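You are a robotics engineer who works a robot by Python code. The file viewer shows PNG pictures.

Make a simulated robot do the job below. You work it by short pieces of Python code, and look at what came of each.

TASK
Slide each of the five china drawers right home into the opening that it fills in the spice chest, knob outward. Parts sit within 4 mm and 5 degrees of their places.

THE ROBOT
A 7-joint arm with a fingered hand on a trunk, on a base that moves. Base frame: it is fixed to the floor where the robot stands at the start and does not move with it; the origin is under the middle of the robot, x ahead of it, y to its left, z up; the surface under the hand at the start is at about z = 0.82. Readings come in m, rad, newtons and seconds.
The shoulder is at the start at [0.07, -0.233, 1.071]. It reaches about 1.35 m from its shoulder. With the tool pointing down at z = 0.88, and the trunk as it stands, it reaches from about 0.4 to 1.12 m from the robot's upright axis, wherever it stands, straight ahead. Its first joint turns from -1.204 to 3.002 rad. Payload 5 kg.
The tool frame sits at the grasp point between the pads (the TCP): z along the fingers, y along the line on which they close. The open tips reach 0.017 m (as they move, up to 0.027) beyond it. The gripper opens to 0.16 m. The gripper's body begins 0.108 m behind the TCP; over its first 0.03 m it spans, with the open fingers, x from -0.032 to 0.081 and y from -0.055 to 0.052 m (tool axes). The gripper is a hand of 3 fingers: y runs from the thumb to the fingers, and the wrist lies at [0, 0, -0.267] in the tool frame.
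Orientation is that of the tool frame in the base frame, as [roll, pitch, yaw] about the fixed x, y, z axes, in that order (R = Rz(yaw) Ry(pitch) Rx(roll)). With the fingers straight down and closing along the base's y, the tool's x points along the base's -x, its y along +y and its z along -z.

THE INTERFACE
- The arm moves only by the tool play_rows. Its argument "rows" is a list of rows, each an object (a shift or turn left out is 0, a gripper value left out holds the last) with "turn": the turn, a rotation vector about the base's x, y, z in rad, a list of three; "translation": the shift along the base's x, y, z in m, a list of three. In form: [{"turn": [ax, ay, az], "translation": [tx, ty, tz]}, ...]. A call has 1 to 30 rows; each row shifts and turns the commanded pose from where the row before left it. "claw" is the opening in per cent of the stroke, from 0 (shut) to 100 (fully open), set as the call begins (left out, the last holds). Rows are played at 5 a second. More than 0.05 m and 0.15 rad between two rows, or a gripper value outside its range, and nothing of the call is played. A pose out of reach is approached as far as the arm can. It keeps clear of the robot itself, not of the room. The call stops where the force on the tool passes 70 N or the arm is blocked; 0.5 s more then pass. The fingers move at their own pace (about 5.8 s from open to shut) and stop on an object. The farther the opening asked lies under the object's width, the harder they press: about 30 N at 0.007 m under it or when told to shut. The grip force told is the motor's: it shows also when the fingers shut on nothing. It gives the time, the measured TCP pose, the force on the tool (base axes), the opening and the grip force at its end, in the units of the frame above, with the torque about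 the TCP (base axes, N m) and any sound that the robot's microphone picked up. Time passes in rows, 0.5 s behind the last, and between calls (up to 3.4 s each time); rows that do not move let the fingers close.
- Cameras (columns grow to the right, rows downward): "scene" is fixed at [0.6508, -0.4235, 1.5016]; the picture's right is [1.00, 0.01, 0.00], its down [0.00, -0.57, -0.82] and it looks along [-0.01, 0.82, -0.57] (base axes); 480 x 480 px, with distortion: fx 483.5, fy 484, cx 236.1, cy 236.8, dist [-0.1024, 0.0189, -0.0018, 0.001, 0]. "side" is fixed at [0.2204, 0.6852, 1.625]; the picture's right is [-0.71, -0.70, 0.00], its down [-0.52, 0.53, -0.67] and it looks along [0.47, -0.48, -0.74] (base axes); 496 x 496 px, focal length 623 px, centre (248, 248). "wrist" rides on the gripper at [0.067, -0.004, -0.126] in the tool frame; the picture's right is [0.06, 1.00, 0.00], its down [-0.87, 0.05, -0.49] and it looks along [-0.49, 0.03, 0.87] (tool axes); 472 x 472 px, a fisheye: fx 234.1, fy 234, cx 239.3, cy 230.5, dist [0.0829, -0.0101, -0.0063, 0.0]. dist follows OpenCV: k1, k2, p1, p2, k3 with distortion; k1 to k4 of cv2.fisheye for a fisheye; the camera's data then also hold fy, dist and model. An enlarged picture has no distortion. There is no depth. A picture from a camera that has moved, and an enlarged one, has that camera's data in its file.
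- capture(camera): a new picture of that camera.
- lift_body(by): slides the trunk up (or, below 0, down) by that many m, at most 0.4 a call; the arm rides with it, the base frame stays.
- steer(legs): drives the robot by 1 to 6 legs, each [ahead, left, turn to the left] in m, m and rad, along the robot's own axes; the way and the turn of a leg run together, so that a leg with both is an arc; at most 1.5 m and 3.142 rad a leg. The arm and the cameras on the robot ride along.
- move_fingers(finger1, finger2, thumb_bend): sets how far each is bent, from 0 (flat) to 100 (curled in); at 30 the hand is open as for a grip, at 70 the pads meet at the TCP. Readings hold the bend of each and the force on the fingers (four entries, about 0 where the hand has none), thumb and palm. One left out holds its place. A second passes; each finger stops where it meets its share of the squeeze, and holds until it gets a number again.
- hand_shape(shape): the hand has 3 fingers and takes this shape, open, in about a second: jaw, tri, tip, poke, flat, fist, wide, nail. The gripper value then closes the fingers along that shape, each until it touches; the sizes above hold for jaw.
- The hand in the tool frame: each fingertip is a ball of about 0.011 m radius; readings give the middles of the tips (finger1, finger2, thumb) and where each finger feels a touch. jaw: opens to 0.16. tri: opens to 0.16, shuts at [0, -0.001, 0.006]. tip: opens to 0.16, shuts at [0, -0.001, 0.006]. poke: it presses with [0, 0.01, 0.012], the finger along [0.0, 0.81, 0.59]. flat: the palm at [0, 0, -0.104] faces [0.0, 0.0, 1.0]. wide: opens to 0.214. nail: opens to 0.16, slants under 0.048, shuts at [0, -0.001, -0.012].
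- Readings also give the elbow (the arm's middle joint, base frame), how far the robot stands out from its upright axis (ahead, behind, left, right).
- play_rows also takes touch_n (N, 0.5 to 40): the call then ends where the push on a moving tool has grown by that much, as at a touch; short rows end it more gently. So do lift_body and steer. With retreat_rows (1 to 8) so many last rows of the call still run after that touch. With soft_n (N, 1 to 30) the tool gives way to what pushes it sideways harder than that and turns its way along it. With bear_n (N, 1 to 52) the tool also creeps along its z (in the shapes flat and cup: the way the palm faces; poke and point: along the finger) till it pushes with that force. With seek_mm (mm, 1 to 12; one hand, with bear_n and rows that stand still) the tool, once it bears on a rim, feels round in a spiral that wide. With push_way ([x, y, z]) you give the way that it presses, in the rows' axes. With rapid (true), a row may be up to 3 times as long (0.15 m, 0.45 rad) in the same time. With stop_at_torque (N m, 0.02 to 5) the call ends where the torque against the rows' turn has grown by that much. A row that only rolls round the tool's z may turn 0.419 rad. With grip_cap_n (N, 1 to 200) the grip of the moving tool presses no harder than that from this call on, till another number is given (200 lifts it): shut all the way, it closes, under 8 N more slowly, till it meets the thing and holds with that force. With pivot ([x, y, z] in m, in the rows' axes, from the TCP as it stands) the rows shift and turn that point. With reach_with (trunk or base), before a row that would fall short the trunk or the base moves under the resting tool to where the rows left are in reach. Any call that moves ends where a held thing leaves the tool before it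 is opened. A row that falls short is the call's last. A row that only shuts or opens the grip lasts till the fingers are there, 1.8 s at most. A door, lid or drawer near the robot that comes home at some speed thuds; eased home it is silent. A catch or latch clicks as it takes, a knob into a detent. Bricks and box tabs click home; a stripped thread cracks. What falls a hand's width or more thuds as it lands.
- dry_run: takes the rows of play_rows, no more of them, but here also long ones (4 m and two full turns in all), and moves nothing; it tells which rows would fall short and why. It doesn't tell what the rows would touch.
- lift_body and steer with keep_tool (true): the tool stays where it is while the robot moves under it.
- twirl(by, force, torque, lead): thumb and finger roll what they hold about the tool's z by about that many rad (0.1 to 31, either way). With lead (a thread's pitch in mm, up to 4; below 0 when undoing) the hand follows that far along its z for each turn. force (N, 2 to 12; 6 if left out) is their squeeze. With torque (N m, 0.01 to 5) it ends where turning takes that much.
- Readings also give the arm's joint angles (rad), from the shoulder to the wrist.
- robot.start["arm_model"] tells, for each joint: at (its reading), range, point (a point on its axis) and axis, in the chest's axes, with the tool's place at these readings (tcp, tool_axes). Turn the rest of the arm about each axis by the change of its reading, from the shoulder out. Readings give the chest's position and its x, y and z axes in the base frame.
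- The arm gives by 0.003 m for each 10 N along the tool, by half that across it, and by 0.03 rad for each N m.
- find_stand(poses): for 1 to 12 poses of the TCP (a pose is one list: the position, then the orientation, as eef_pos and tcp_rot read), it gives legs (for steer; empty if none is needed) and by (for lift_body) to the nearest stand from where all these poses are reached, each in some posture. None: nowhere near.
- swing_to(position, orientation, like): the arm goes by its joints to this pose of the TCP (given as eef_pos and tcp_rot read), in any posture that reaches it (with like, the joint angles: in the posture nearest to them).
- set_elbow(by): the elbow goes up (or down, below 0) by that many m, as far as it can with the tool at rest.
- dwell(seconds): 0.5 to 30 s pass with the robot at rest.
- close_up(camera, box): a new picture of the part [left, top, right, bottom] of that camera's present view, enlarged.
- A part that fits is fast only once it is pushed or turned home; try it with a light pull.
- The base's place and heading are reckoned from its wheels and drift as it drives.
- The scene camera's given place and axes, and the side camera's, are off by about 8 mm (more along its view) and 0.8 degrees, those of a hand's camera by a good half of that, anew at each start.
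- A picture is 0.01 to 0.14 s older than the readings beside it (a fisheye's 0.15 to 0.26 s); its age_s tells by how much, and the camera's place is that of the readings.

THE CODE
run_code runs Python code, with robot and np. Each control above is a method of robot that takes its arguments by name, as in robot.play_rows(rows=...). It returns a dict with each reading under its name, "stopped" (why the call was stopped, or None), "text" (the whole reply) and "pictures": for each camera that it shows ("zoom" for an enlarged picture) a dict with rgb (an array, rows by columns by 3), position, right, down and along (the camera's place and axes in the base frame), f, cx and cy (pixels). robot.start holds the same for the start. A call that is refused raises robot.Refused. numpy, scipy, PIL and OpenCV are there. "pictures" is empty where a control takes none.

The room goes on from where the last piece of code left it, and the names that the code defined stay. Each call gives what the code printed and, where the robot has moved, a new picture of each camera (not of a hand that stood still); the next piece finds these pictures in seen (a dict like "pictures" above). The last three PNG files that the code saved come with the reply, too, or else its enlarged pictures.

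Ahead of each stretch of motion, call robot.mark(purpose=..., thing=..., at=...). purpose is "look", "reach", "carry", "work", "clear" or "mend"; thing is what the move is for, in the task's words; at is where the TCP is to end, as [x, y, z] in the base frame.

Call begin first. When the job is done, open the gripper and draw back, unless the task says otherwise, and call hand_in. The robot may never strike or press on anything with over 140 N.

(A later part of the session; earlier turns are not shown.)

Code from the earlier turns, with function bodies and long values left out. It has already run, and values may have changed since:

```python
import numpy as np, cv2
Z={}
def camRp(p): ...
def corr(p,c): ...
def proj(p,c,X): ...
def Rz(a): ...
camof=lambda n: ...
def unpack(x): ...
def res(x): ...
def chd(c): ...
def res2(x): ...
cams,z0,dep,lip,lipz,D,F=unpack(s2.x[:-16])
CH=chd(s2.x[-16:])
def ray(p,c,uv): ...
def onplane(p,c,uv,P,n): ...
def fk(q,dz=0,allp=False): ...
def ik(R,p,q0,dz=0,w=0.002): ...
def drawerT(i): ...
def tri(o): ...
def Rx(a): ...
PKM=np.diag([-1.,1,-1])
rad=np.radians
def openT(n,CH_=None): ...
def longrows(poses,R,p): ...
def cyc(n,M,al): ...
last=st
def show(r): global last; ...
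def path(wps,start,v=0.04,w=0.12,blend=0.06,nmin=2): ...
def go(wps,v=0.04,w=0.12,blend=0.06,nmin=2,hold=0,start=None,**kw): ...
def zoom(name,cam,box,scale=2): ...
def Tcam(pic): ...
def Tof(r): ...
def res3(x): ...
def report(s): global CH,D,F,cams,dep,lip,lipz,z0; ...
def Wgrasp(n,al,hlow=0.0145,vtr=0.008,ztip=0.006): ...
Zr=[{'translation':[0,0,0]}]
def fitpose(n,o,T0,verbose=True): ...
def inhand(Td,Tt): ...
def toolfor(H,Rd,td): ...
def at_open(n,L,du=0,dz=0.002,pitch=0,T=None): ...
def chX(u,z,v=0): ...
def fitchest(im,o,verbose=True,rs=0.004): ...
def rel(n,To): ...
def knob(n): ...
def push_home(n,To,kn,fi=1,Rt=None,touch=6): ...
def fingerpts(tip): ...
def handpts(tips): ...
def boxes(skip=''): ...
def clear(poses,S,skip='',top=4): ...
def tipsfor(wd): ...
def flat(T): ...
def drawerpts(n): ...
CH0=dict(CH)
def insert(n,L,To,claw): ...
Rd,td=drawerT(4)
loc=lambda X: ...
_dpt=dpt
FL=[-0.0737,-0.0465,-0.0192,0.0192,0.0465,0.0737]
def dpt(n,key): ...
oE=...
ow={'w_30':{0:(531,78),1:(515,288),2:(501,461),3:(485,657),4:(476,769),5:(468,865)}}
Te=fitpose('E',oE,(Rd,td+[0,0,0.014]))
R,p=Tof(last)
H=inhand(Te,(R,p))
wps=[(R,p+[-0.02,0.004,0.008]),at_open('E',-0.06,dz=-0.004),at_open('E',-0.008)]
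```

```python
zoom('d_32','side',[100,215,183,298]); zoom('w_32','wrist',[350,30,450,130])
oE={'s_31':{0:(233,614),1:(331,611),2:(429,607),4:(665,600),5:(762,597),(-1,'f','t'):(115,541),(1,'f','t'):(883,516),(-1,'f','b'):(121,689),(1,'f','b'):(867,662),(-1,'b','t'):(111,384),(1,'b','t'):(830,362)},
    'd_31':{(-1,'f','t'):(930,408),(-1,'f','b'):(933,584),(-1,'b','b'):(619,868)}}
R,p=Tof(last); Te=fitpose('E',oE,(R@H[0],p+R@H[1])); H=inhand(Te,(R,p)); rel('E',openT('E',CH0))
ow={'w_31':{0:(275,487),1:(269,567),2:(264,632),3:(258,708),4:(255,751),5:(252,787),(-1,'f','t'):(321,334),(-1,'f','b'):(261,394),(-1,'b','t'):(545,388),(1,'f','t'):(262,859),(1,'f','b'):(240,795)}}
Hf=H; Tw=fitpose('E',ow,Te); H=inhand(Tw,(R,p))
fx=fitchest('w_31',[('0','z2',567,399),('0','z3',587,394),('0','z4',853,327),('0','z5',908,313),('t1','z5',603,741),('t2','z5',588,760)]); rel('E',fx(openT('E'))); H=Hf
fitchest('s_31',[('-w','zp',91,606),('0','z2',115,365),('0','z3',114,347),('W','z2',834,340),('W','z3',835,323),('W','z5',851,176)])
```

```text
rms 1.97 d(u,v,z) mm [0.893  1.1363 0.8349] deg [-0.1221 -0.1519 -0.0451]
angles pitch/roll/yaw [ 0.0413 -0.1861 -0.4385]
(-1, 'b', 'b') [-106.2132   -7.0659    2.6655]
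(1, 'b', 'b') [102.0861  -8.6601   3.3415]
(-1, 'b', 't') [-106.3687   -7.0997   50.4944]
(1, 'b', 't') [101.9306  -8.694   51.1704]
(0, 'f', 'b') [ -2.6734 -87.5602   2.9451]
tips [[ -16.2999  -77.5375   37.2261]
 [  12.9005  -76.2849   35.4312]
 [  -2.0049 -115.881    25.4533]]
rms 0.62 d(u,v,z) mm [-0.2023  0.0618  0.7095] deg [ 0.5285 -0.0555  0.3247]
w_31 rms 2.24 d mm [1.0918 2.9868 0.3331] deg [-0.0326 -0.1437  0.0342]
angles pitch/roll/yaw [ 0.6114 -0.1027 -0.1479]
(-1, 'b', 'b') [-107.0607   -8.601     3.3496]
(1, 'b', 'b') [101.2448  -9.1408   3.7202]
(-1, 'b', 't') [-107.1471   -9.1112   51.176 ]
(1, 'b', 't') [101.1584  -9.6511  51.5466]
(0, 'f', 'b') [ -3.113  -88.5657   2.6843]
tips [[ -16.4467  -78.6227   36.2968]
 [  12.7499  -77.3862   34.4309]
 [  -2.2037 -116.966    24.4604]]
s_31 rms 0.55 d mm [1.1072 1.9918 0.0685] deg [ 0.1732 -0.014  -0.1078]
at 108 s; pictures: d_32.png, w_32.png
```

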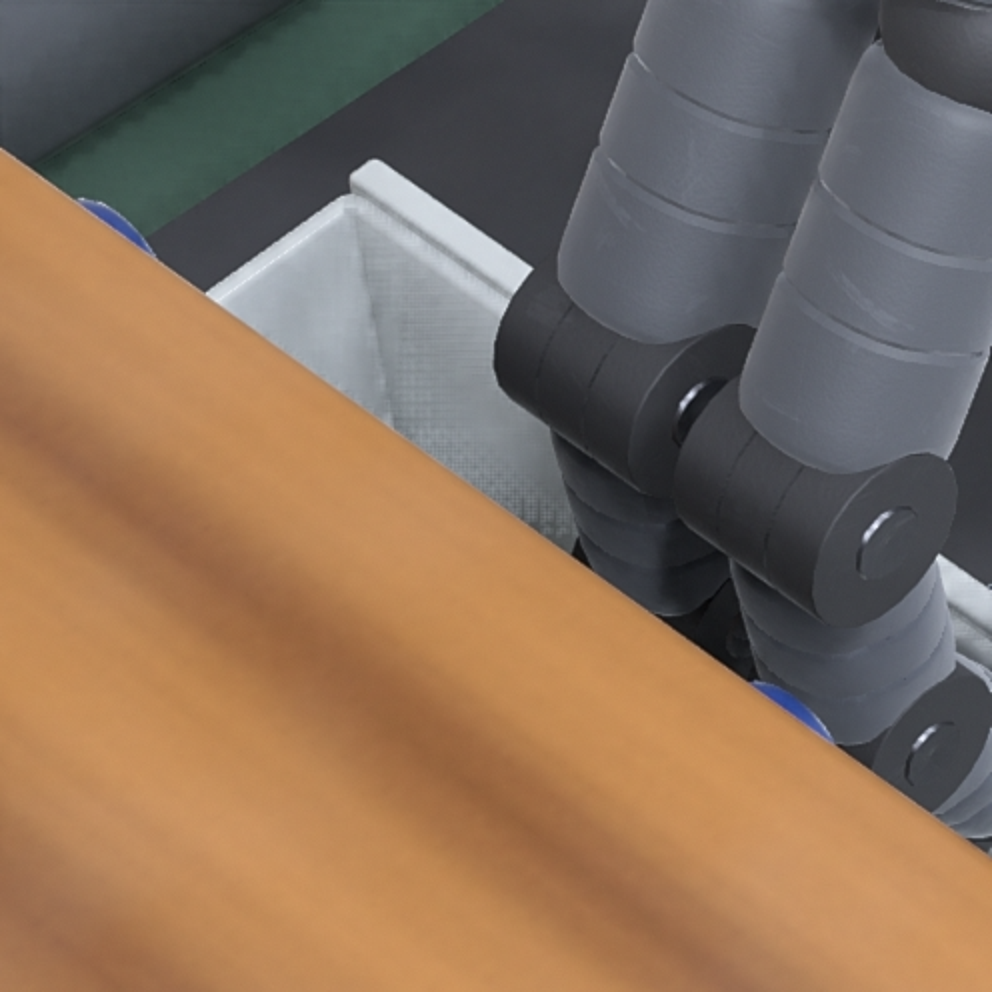

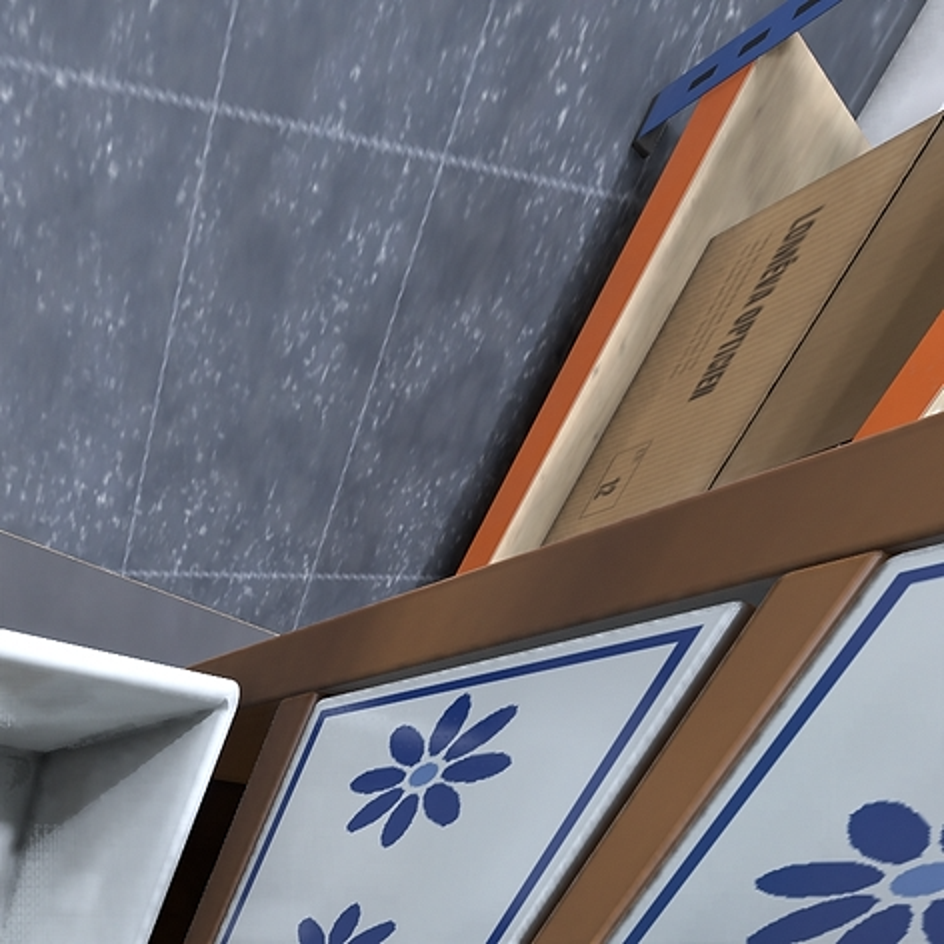

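```python
oE['d_32']={(1,'f','t'):(374,156)}
Te=fitpose('E',oE,Te); Te=(Te[0]@Rx(rad(0.2)),Te[1]); H=inhand(Te,(R,p))
To=openT('E',CH0); To=(To[0],To[1]+To[0]@[0.0003,0,0]); rel('E',To)
r=insert('E',0.035,To,None)
zoom('w_33','wrist',[170,50,440,340]); zoom('s_33','scene',[200,180,332,312])
```

```text
rms 1.98 d(u,v,z) mm [ 0.1172  0.3433 -0.2008] deg [0.0002 0.0912 0.1839]
angles pitch/roll/yaw [ 0.2416 -0.0954 -0.2543]
(-1, 'b', 'b') [-106.6515   -7.0569    2.9088]
(1, 'b', 'b') [101.6527  -7.9823   3.2536]
(-1, 'b', 't') [-106.7316   -7.2584   50.7375]
(1, 'b', 't') [101.5726  -8.1838  51.0823]
(0, 'f', 'b') [ -2.8529 -87.2177   2.7449]
tips [[ -16.5999  -77.5375   37.2261]
 [  12.6005  -76.2849   35.4312]
 [  -2.3049 -115.881    25.4533]]
{'stopped': None, 't': 110.9, 'eef_pos': [0.7104, 0.373, 0.9206], 'tcp_rot': [2.854, -0.004, -3.07], 'force': [0.4, 0.1, -4.6], 'moment': [-0.21, -0.02, 0.01], 'gripper_width': 0.0231, 'finger_force': 29.9, 'bend': [66.0, 66.0, 64.0], 'finger forces': [12.5, 12.3, 0.0, 0.1, 24.8, 0.0], 'fingertips': [[0.0142, 0.0191, 0.0046], [-0.015, 0.02, 0.0066], [-0.0004, -0.0209, 0.0047]], 'joint angles': [2.084, -0.108, -1.868, 1.433, -0.953, 0.555, 1.649]}
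{'touch': [[0.0154, 0.0128, 0.0036], [-0.0155, 0.0131, 0.0026], [0.0002, -0.0133, 0.006]], "joints allow a turn about the tool's z of": [1.571, -2.793]}
rows 11 err mm [0.2952 0.8449 1.6316] deg [ 0.0012 -0.0956  0.2174]
angles pitch/roll/yaw [-0.0055 -0.0955  0.2174]
(-1, 'b', 'b') [-104.0835   35.4218    2.9486]
(1, 'b', 'b') [104.2212  36.2123   3.2957]
(-1, 'b', 't') [-104.1632   35.4262   50.7777]
(1, 'b', 't') [104.1415  36.2167  51.1248]
(0, 'f', 'b') [  0.3713 -43.882    3.13  ]
tips [[-13.4558 -34.1664  37.5692]
 [ 15.7333 -32.6813  35.7686]
 [  1.1546 -72.4415  25.962 ]]
at 111 s; pictures: scene, wrist, side, w_33.png, s_33.png
```

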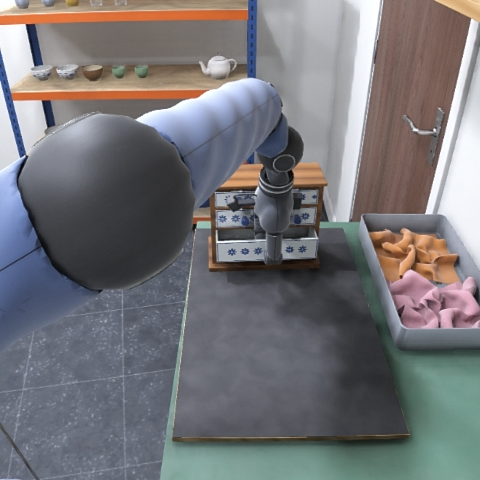

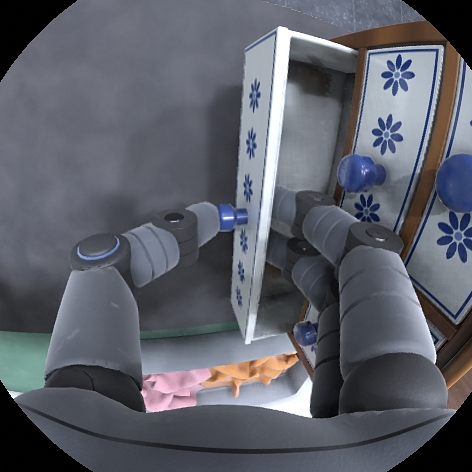

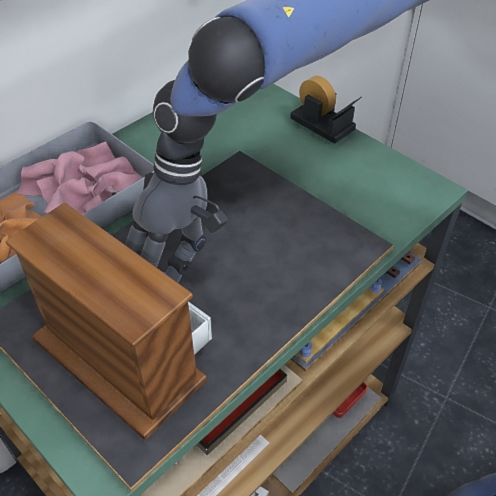

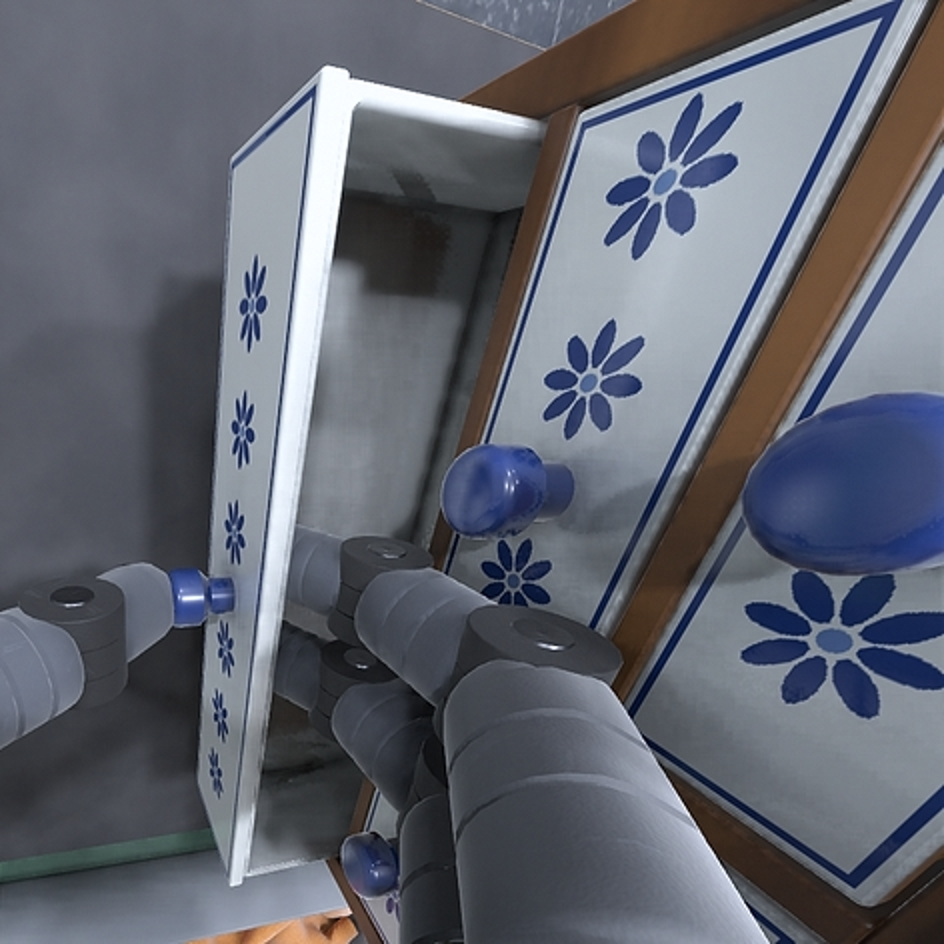

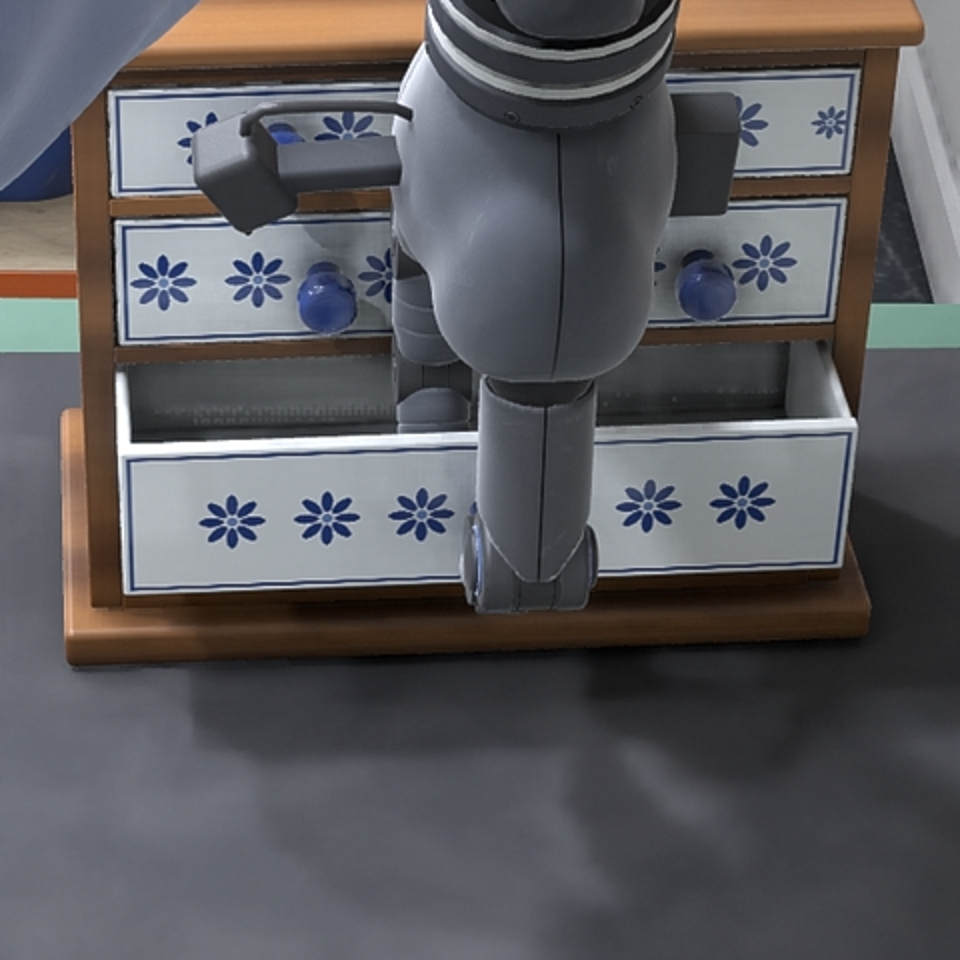

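```python
robot.mark(purpose='work',thing='long china drawer, pushed home by its knob',at=(To[1]+To[0]@[0.015,-0.055,0.012]).tolist())
r=show(robot.play_rows(rows=[{'translation':(To[0]@[0,-0.002,-0.0015]).tolist()}],claw=21.5))
R,p=Tof(last); print((np.array(last['fingertips'])@R.T+p-To[1])@To[0])
zoom('w_34','wrist',[170,50,440,340]); zoom('s_34','scene',[200,180,332,312])
```

```text
{'stopped': None, 't': 111.5, 'eef_pos': [0.7111, 0.3704, 0.9181], 'tcp_rot': [2.854, -0.004, -3.07], 'force': [-0.2, -0.8, -0.1], 'moment': [-0.01, -0.02, 0.01], 'gripper_width': 0.0263, 'finger_force': 0.1, 'bend': [64.0, 64.0, 63.0], 'finger forces': [0.2, 0.2, 0.1, 0.0, 0.6, 0.1], 'fingertips': [[0.0151, 0.0224, 0.0063], [-0.0152, 0.0225, 0.006], [-0.0003, -0.0237, 0.0054]], 'joint angles': [2.08, -0.105, -1.868, 1.436, -0.953, 0.552, 1.649]}
{'touch': [None, None, [-0.0004, -0.0141, 0.0078]], "joints allow a turn about the tool's z of": [1.571, -2.793]}
[[-0.0146 -0.0325  0.0353]
 [ 0.0157 -0.0324  0.0354]
 [ 0.0008 -0.0769  0.023 ]]
at 112 s; pictures: scene, wrist, side, w_34.png, s_34.png
```

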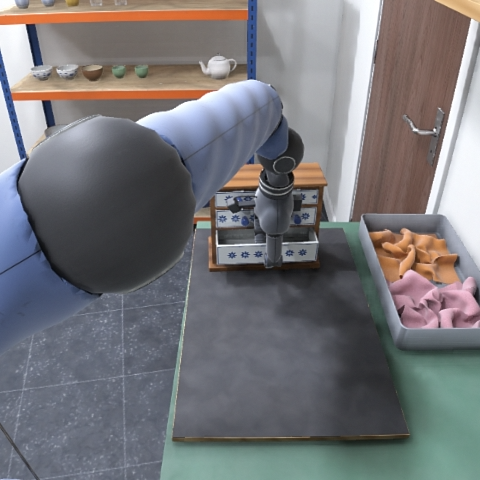

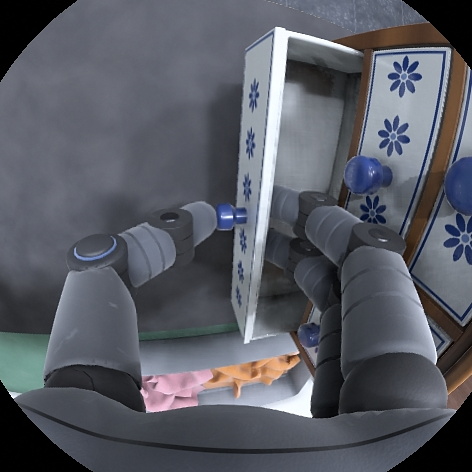

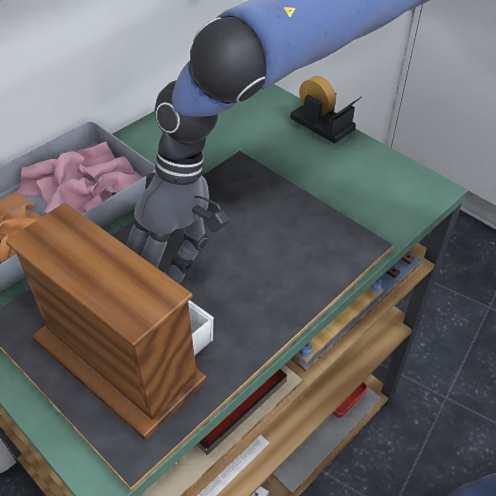

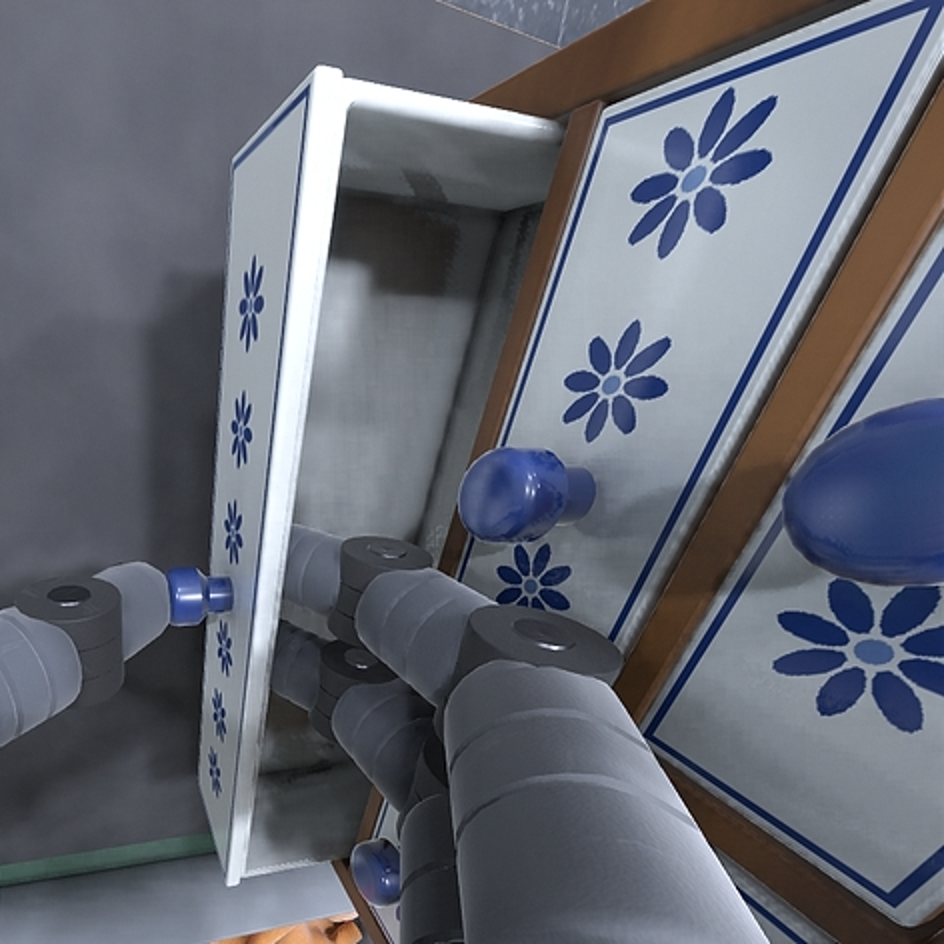

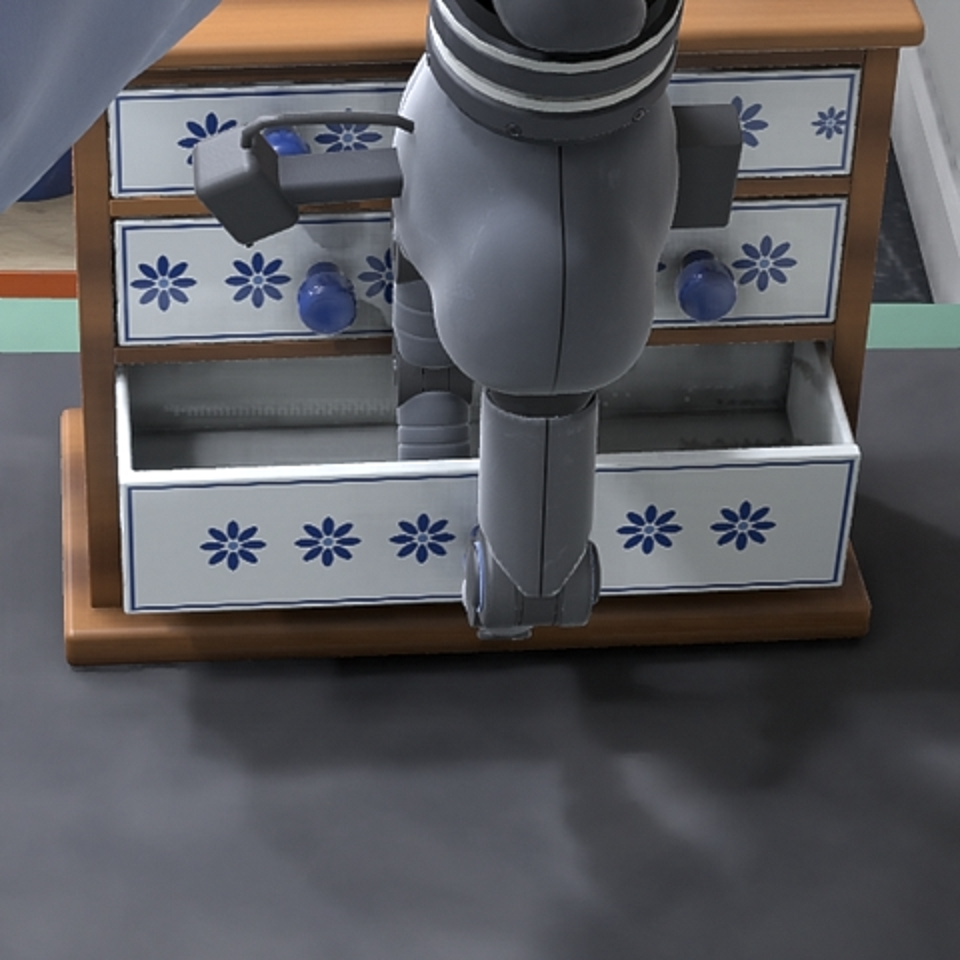

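```python
r=show(robot.play_rows(rows=Zr))
R,p=Tof(last); print((np.array(last['fingertips'])@R.T+p-To[1])@To[0])
zoom('w_35','wrist',[170,50,440,340]); zoom('s_35','scene',[200,180,332,312])
```

```text
{'stopped': None, 't': 112.4, 'eef_pos': [0.7111, 0.3704, 0.9181], 'tcp_rot': [2.852, -0.007, -3.071], 'force': [0.1, -0.4, 0.4], 'moment': [-0.01, 0.0, 0.02], 'gripper_width': 0.0349, 'finger_force': 0.0, 'bend': [62.0, 62.0, 61.0], 'finger forces': [0.0, 0.1, 0.0, 0.0, 0.0, 0.1], 'fingertips': [[0.015, 0.0265, 0.0065], [-0.0147, 0.0278, 0.0063], [0.0, -0.0284, 0.0056]], 'joint angles': [2.08, -0.103, -1.868, 1.438, -0.951, 0.552, 1.649]}
{'mean force': [0.12, -0.1, 0.16], "joints allow a turn about the tool's z of": [1.571, -2.793]}
[[-0.0146 -0.0286  0.0363]
 [ 0.0151 -0.0273  0.0367]
 [ 0.0004 -0.0814  0.0215]]
at 112 s; pictures: scene, wrist, side, w_35.png, s_35.png
```

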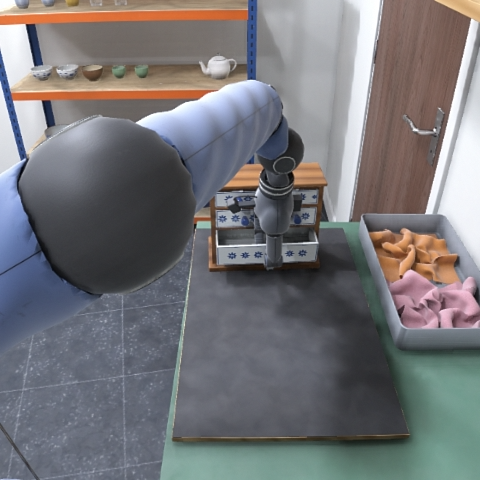

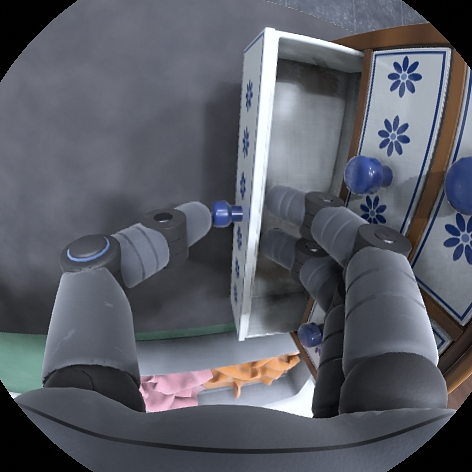

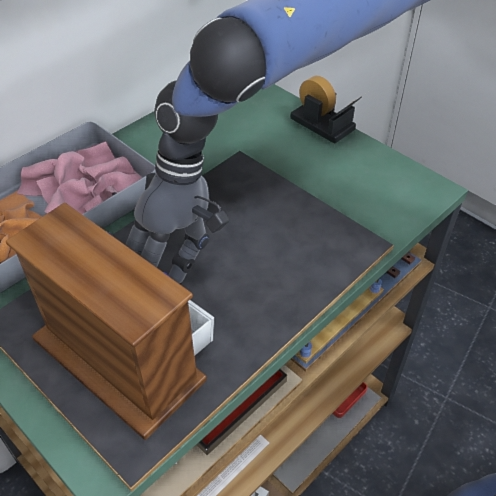

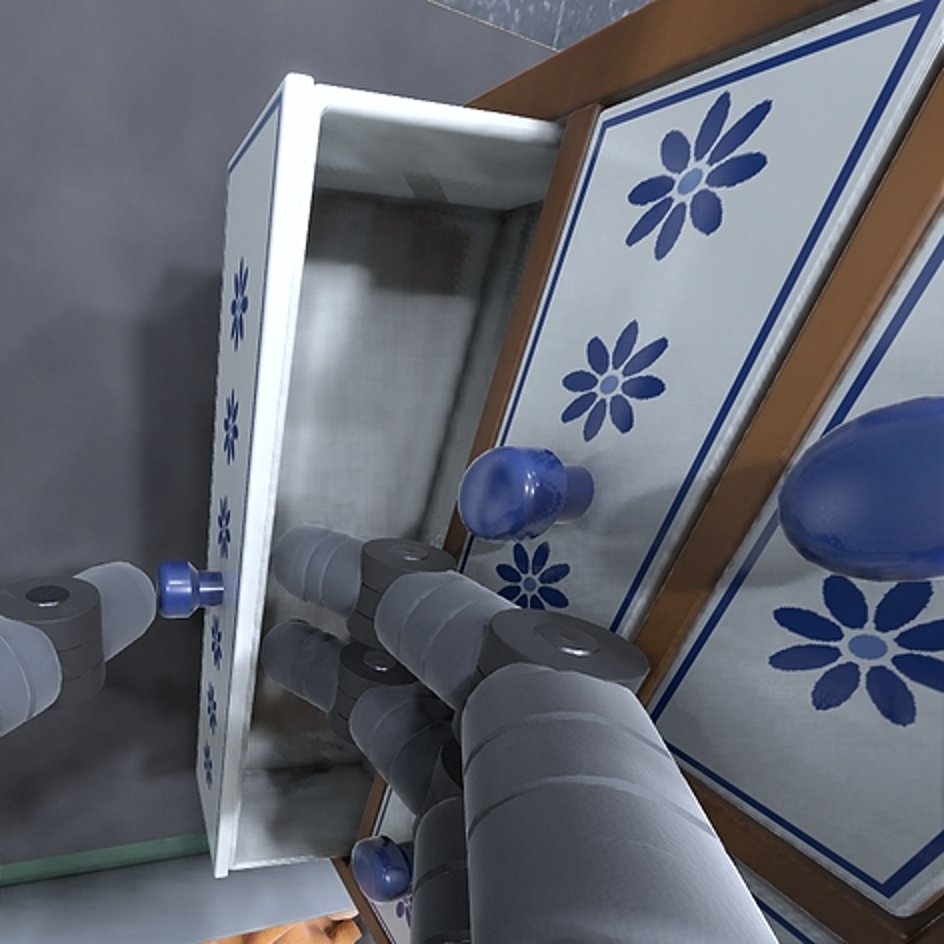

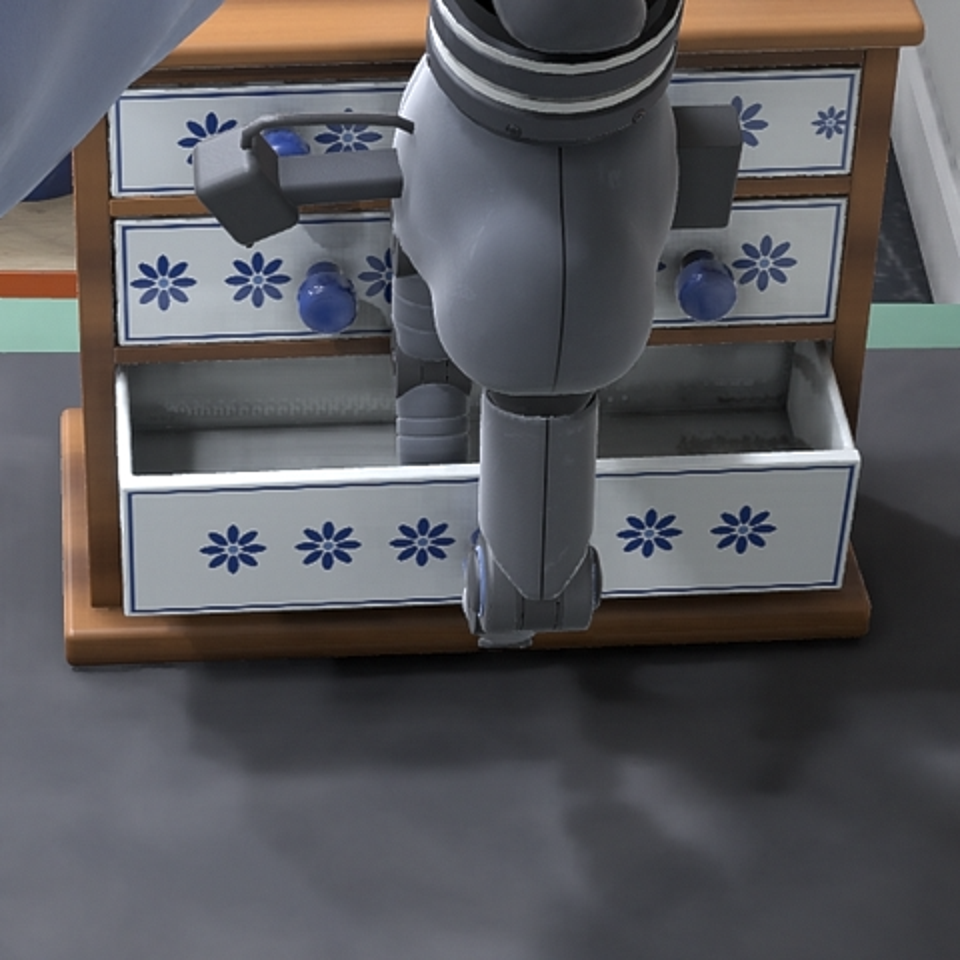

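```python
o={'s_35':{0:(233,549),1:(328,545),2:(423,542),4:(649,533),5:(743,529),(-1,'f','t'):(119,487),(1,'f','t'):(861,459),(-1,'f','b'):(125,616),(1,'f','b'):(843,588)},
   'w_35':{0:(240,304),1:(231,426),2:(224,526),3:(216,643),4:(212,708),5:(208,764),(-1,'f','t'):(287,72),(-1,'f','b'):(228,167),(1,'f','t'):(216,878)}}
Td=fitpose('E',o,(To[0]@Rx(rad(5)),To[1]+To[0]@[0,-0.046,-0.004]))
kn=To[0].T@(Td[0]@knob('E')+Td[1]-To[1]); print(kn, To[0].T@(Td[0]@dpt('E',(0,'f','t'))+Td[1]-To[1]))
tip=np.array([0.015,0.027,0.0063])
def atf(x,a):
    Rt=To[0]@Rx(rad(a))@PKM; return Rt,To[1]+To[0]@np.array(x)-Rt@tip
wps=[atf([-0.0146,-0.032,0.066],18),atf([-0.006,-0.068,0.065],28),atf([0,kn[1]-0.022,0.042],35),atf([0,kn[1]-0.020,kn[2]],38)]
ps=path(wps,(R,p),0.014,0.1,0.04)
S=handpts(last['fingertips']); w,h=D[4,3:5]
for Rt,pt in ps:
    Y=(S[:,:3]@Rt.T+pt-Td[1])@Td[0]; out=[]
    for lo,hi in [([-w/2,0,0],[w/2,0.0075,h+lipz]),([-0.009,-0.02,0.0165],[0.009,0,0.0335])]:
        out.append((np.linalg.norm(np.maximum(0,np.maximum(np.array(lo)-Y,Y-np.array(hi))),axis=1)-S[:,3]).min()*1000)
    print(np.round(out,1),end=' ')
clear(ps,S,skip='E',top=6); clear([atf([0,-0.028,0.025],38)],S,skip='E',top=6)
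assert np.linalg.norm(kn-[0,-0.068,0.019])<0.004
r=go(wps,v=0.014,w=0.1,blend=0.04)
R,p=Tof(last); print((np.array(last['fingertips'])@R.T+p-To[1])@To[0])
zoom('w_36','wrist',[170,50,440,340])
```

```text
rms 1.5 d(u,v,z) mm [-0.4425  0.1306  0.6964] deg [ 0.6301 -0.444  -0.0922]
[-0.0007 -0.068   0.0196] [-0.0008 -0.0508  0.0463]
[2.  1.5] [1.8 4. ] [ 7.2 13.3] [ 6.9 20.7] [ 8.4 24.1] [12.9 22.4] [16.8 15.6] [24.2 12.6] [26.4  9.1] [26.3  8.4] [26.3  8. ] clear [('chest', -2.8, 0), ('B', -1.0, 0), ('D', -0.7, 0), ('A', 0.7, 0), ('C', 1.3, 0), ('top', 3.3, 2)]
clear [('Cknob', 11.7, 0), ('chest', 12.3, 0), ('C', 15.7, 0), ('Bknob', 15.8, 0), ('A', 16.5, 0), ('Aknob', 25.3, 0)]
{'stopped': None, 't': 115.0, 'eef_pos': [0.7315, 0.3144, 0.889], 'tcp_rot': [2.48, 0.003, -3.073], 'force': [0.8, -0.2, -0.1], 'moment': [0.02, 0.0, -0.01], 'gripper_width': 0.0349, 'finger_force': 0.1, 'bend': [62.0, 62.0, 61.0], 'finger forces': [0.1, 0.1, 0.1, 0.0, 0.0, 0.0], 'fingertips': [[0.015, 0.0265, 0.0065], [-0.0144, 0.0276, 0.0056], [0.0, -0.0284, 0.0056]], 'joint angles': [1.89, 0.204, -1.801, 1.67, -0.684, 0.335, 1.609]}
{"joints allow a turn about the tool's z of": [1.571, -5.061]}
rows 11 err mm [ 1.5691 -0.3442 -2.3926] deg [-0.1437 -0.086  -0.0249]
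[[ 0.0015 -0.0887  0.0166]
 [ 0.0309 -0.0884  0.018 ]
 [ 0.0166 -0.1326 -0.0163]]
at 115 s; pictures: scene, wrist, side, w_36.png
```

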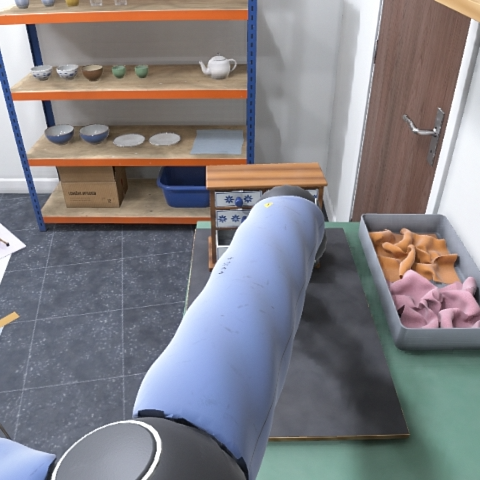

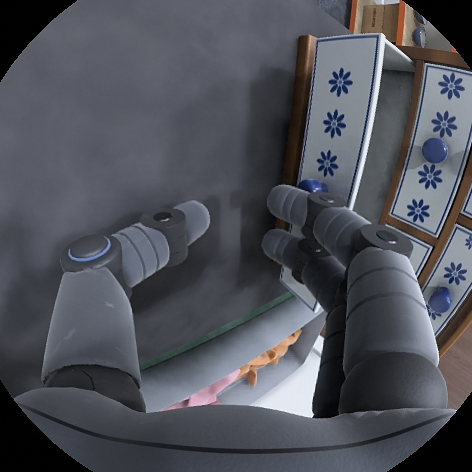

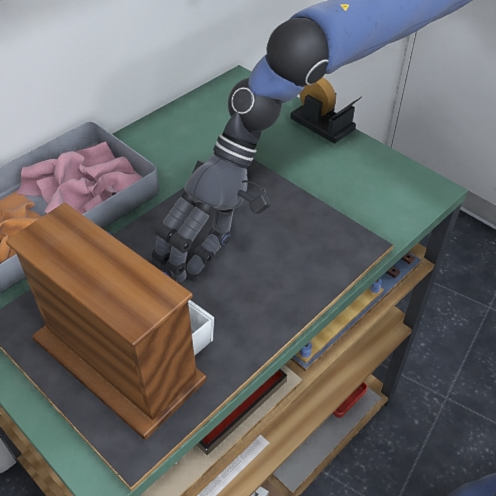

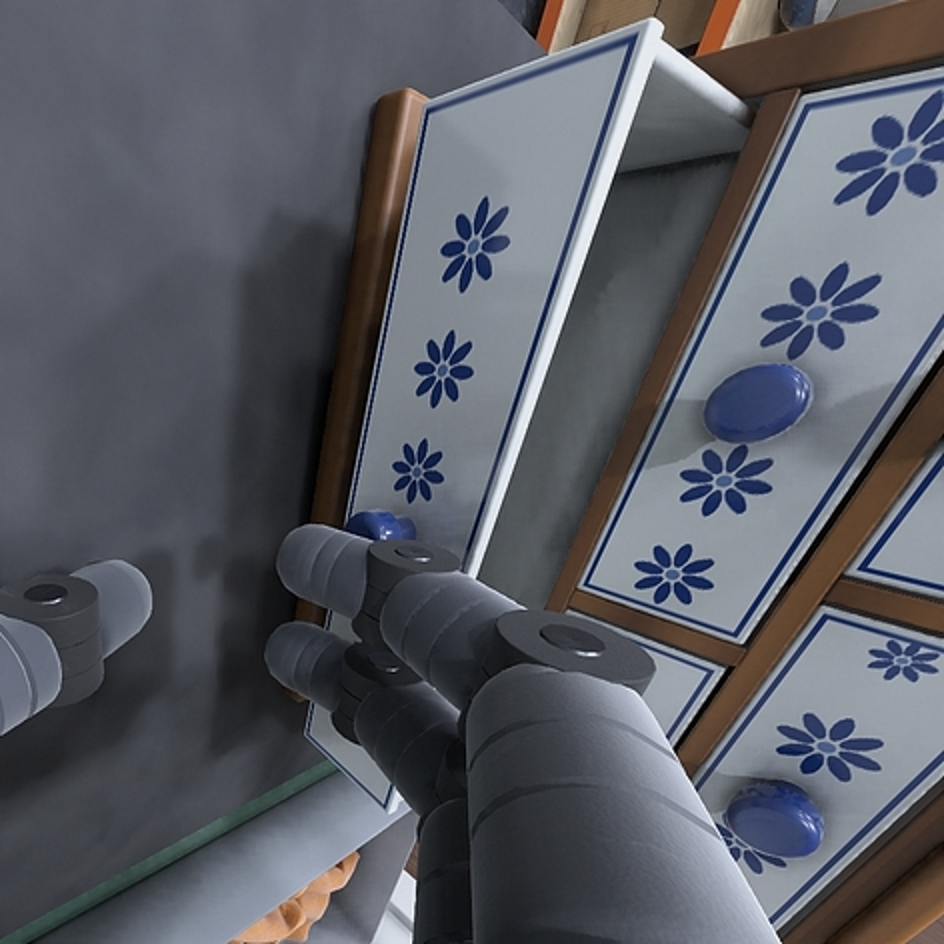

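```python
end=atf([0,-0.0245,0.024],38)
robot.mark(purpose='work',thing='long china drawer, pushed home by its knob',at=end[1].tolist())
r=go([atf([0,kn[1]-0.010,0.0178],38),atf([0,kn[1]+0.008,0.0235],38),end],v=0.005,blend=0.03,touch_n=7)
R,p=Tof(last); print((np.array(last['fingertips'])@R.T+p-To[1])@To[0])
zoom('w_37','wrist',[170,50,440,340])
```

```text
{'stopped': "stopped in row 15: the force on the tool changed by as much as was asked; the commanded pose now lies on the row's line, as far along as the tool got", 't': 118.8, 'eef_pos': [0.7254, 0.3738, 0.8965], 'tcp_rot': [2.467, 0.001, -3.072], 'force': [0.6, -6.1, 0.0], 'moment': [0.11, 0.04, 0.1], 'gripper_width': 0.0344, 'finger_force': 0.0, 'bend': [63.0, 62.0, 61.0], 'finger forces': [5.6, 0.0, 0.0, 0.1, 0.1, 0.0], 'fingertips': [[0.0152, 0.0246, 0.0064], [-0.0144, 0.0276, 0.0056], [0.0, -0.0284, 0.0056]], 'joint angles': [1.881, 0.112, -1.777, 1.595, -0.686, 0.332, 1.637]}
{'touch': [[0.0149, 0.0377, 0.0087], None, None], "joints allow a turn about the tool's z of": [1.571, -5.236], 'stopped in row 15': "the force on the tool changed by as much as was asked; the commanded pose now lies on the row's line, as far along as the tool got"}
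rows 15 err mm [ 0.3789 -4.6556  1.1405] deg [ 0.6229  0.0786 -0.0037]
[[-0.0001 -0.0311  0.0238]
 [ 0.0295 -0.0293  0.0263]
 [ 0.015  -0.073  -0.0086]]
at 119 s; pictures: scene, wrist, side, w_37.png
```

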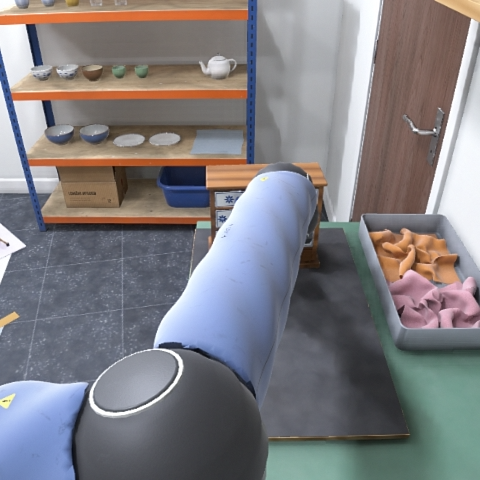

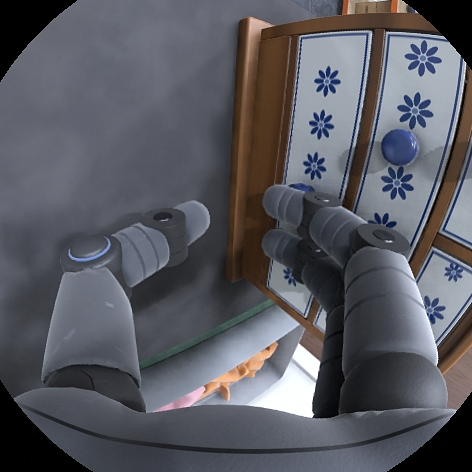

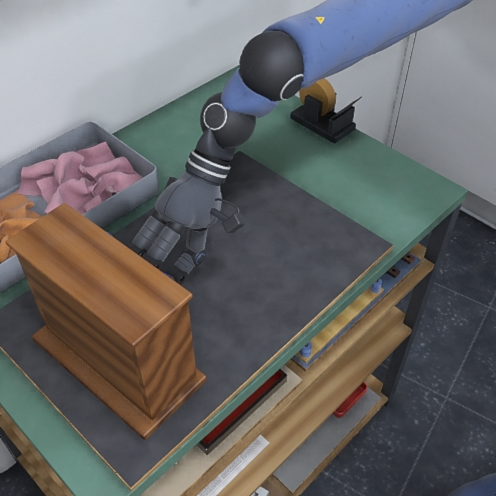

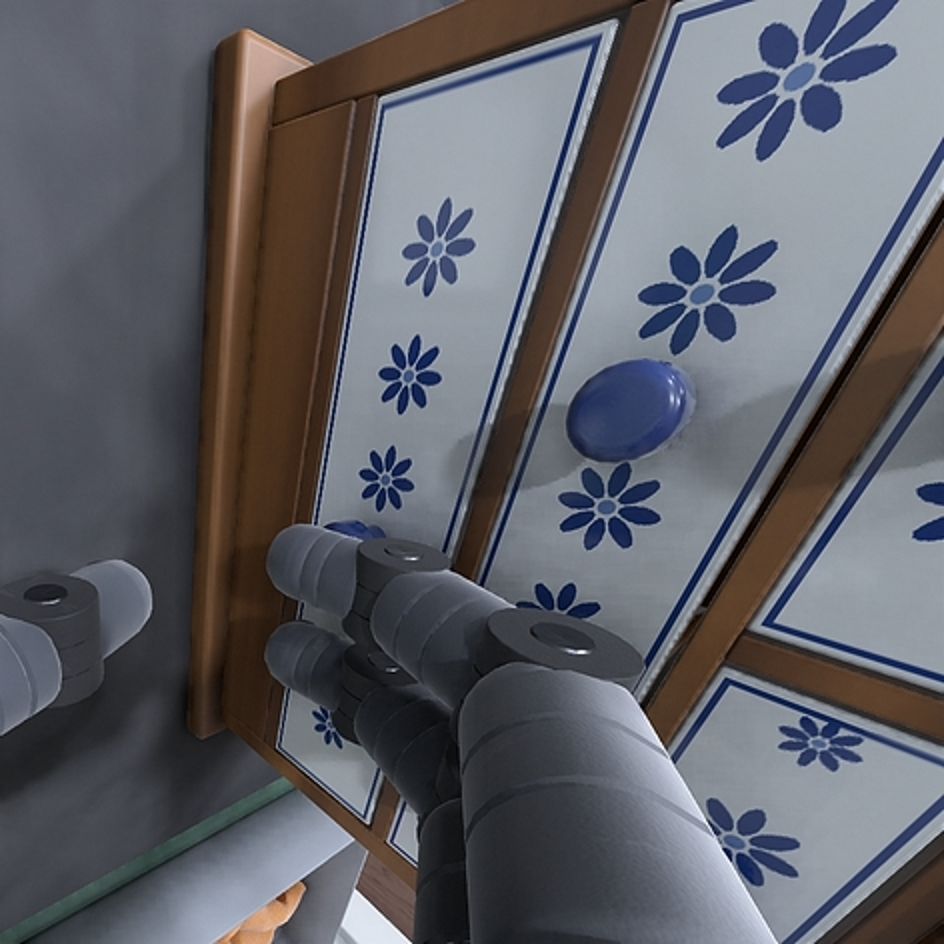

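```python
placed=set('ABCDE')
pe=np.array([0.63,0.21,1.14])
robot.mark(purpose='clear',thing='spice chest',at=pe.tolist())
wps=[(R,p+To[0]@[0,-0.06,0.008]),(Rz(CH['a'])@Rx(rad(3))@PKM,pe)]
r=go(wps,claw=100,hold=1)
zoom('s_end','scene',[200,160,332,292]); zoom('w_end','wrist',[290,90,470,290])
```

```text
{'stopped': None, 't': 121.5, 'eef_pos': [0.63, 0.2107, 1.1399], 'tcp_rot': [3.093, -0.002, -3.07], 'force': [-0.2, 1.0, 0.8], 'moment': [0.01, -0.03, 0.01], 'gripper_width': 0.1599, 'finger_force': 0.1, 'bend': [30.0, 30.0, 30.0], 'finger forces': [0.1, 0.0, 0.0, 0.0, 0.0, 0.1], 'fingertips': [[0.0154, 0.0907, 0.0061], [-0.0146, 0.0904, 0.0058], [0.0003, -0.0923, 0.005]], 'joint angles': [2.484, 0.021, -1.88, 1.578, -1.204, 0.911, 1.538]}
{"joints allow a turn about the tool's z of": [1.571, -5.236]}
rows 12 err mm [-0.6894  0.1455  0.6378] deg [-0.3498  0.1335 -0.0122]
at 122 s; pictures: scene, wrist, side, s_end.png, w_end.png
```

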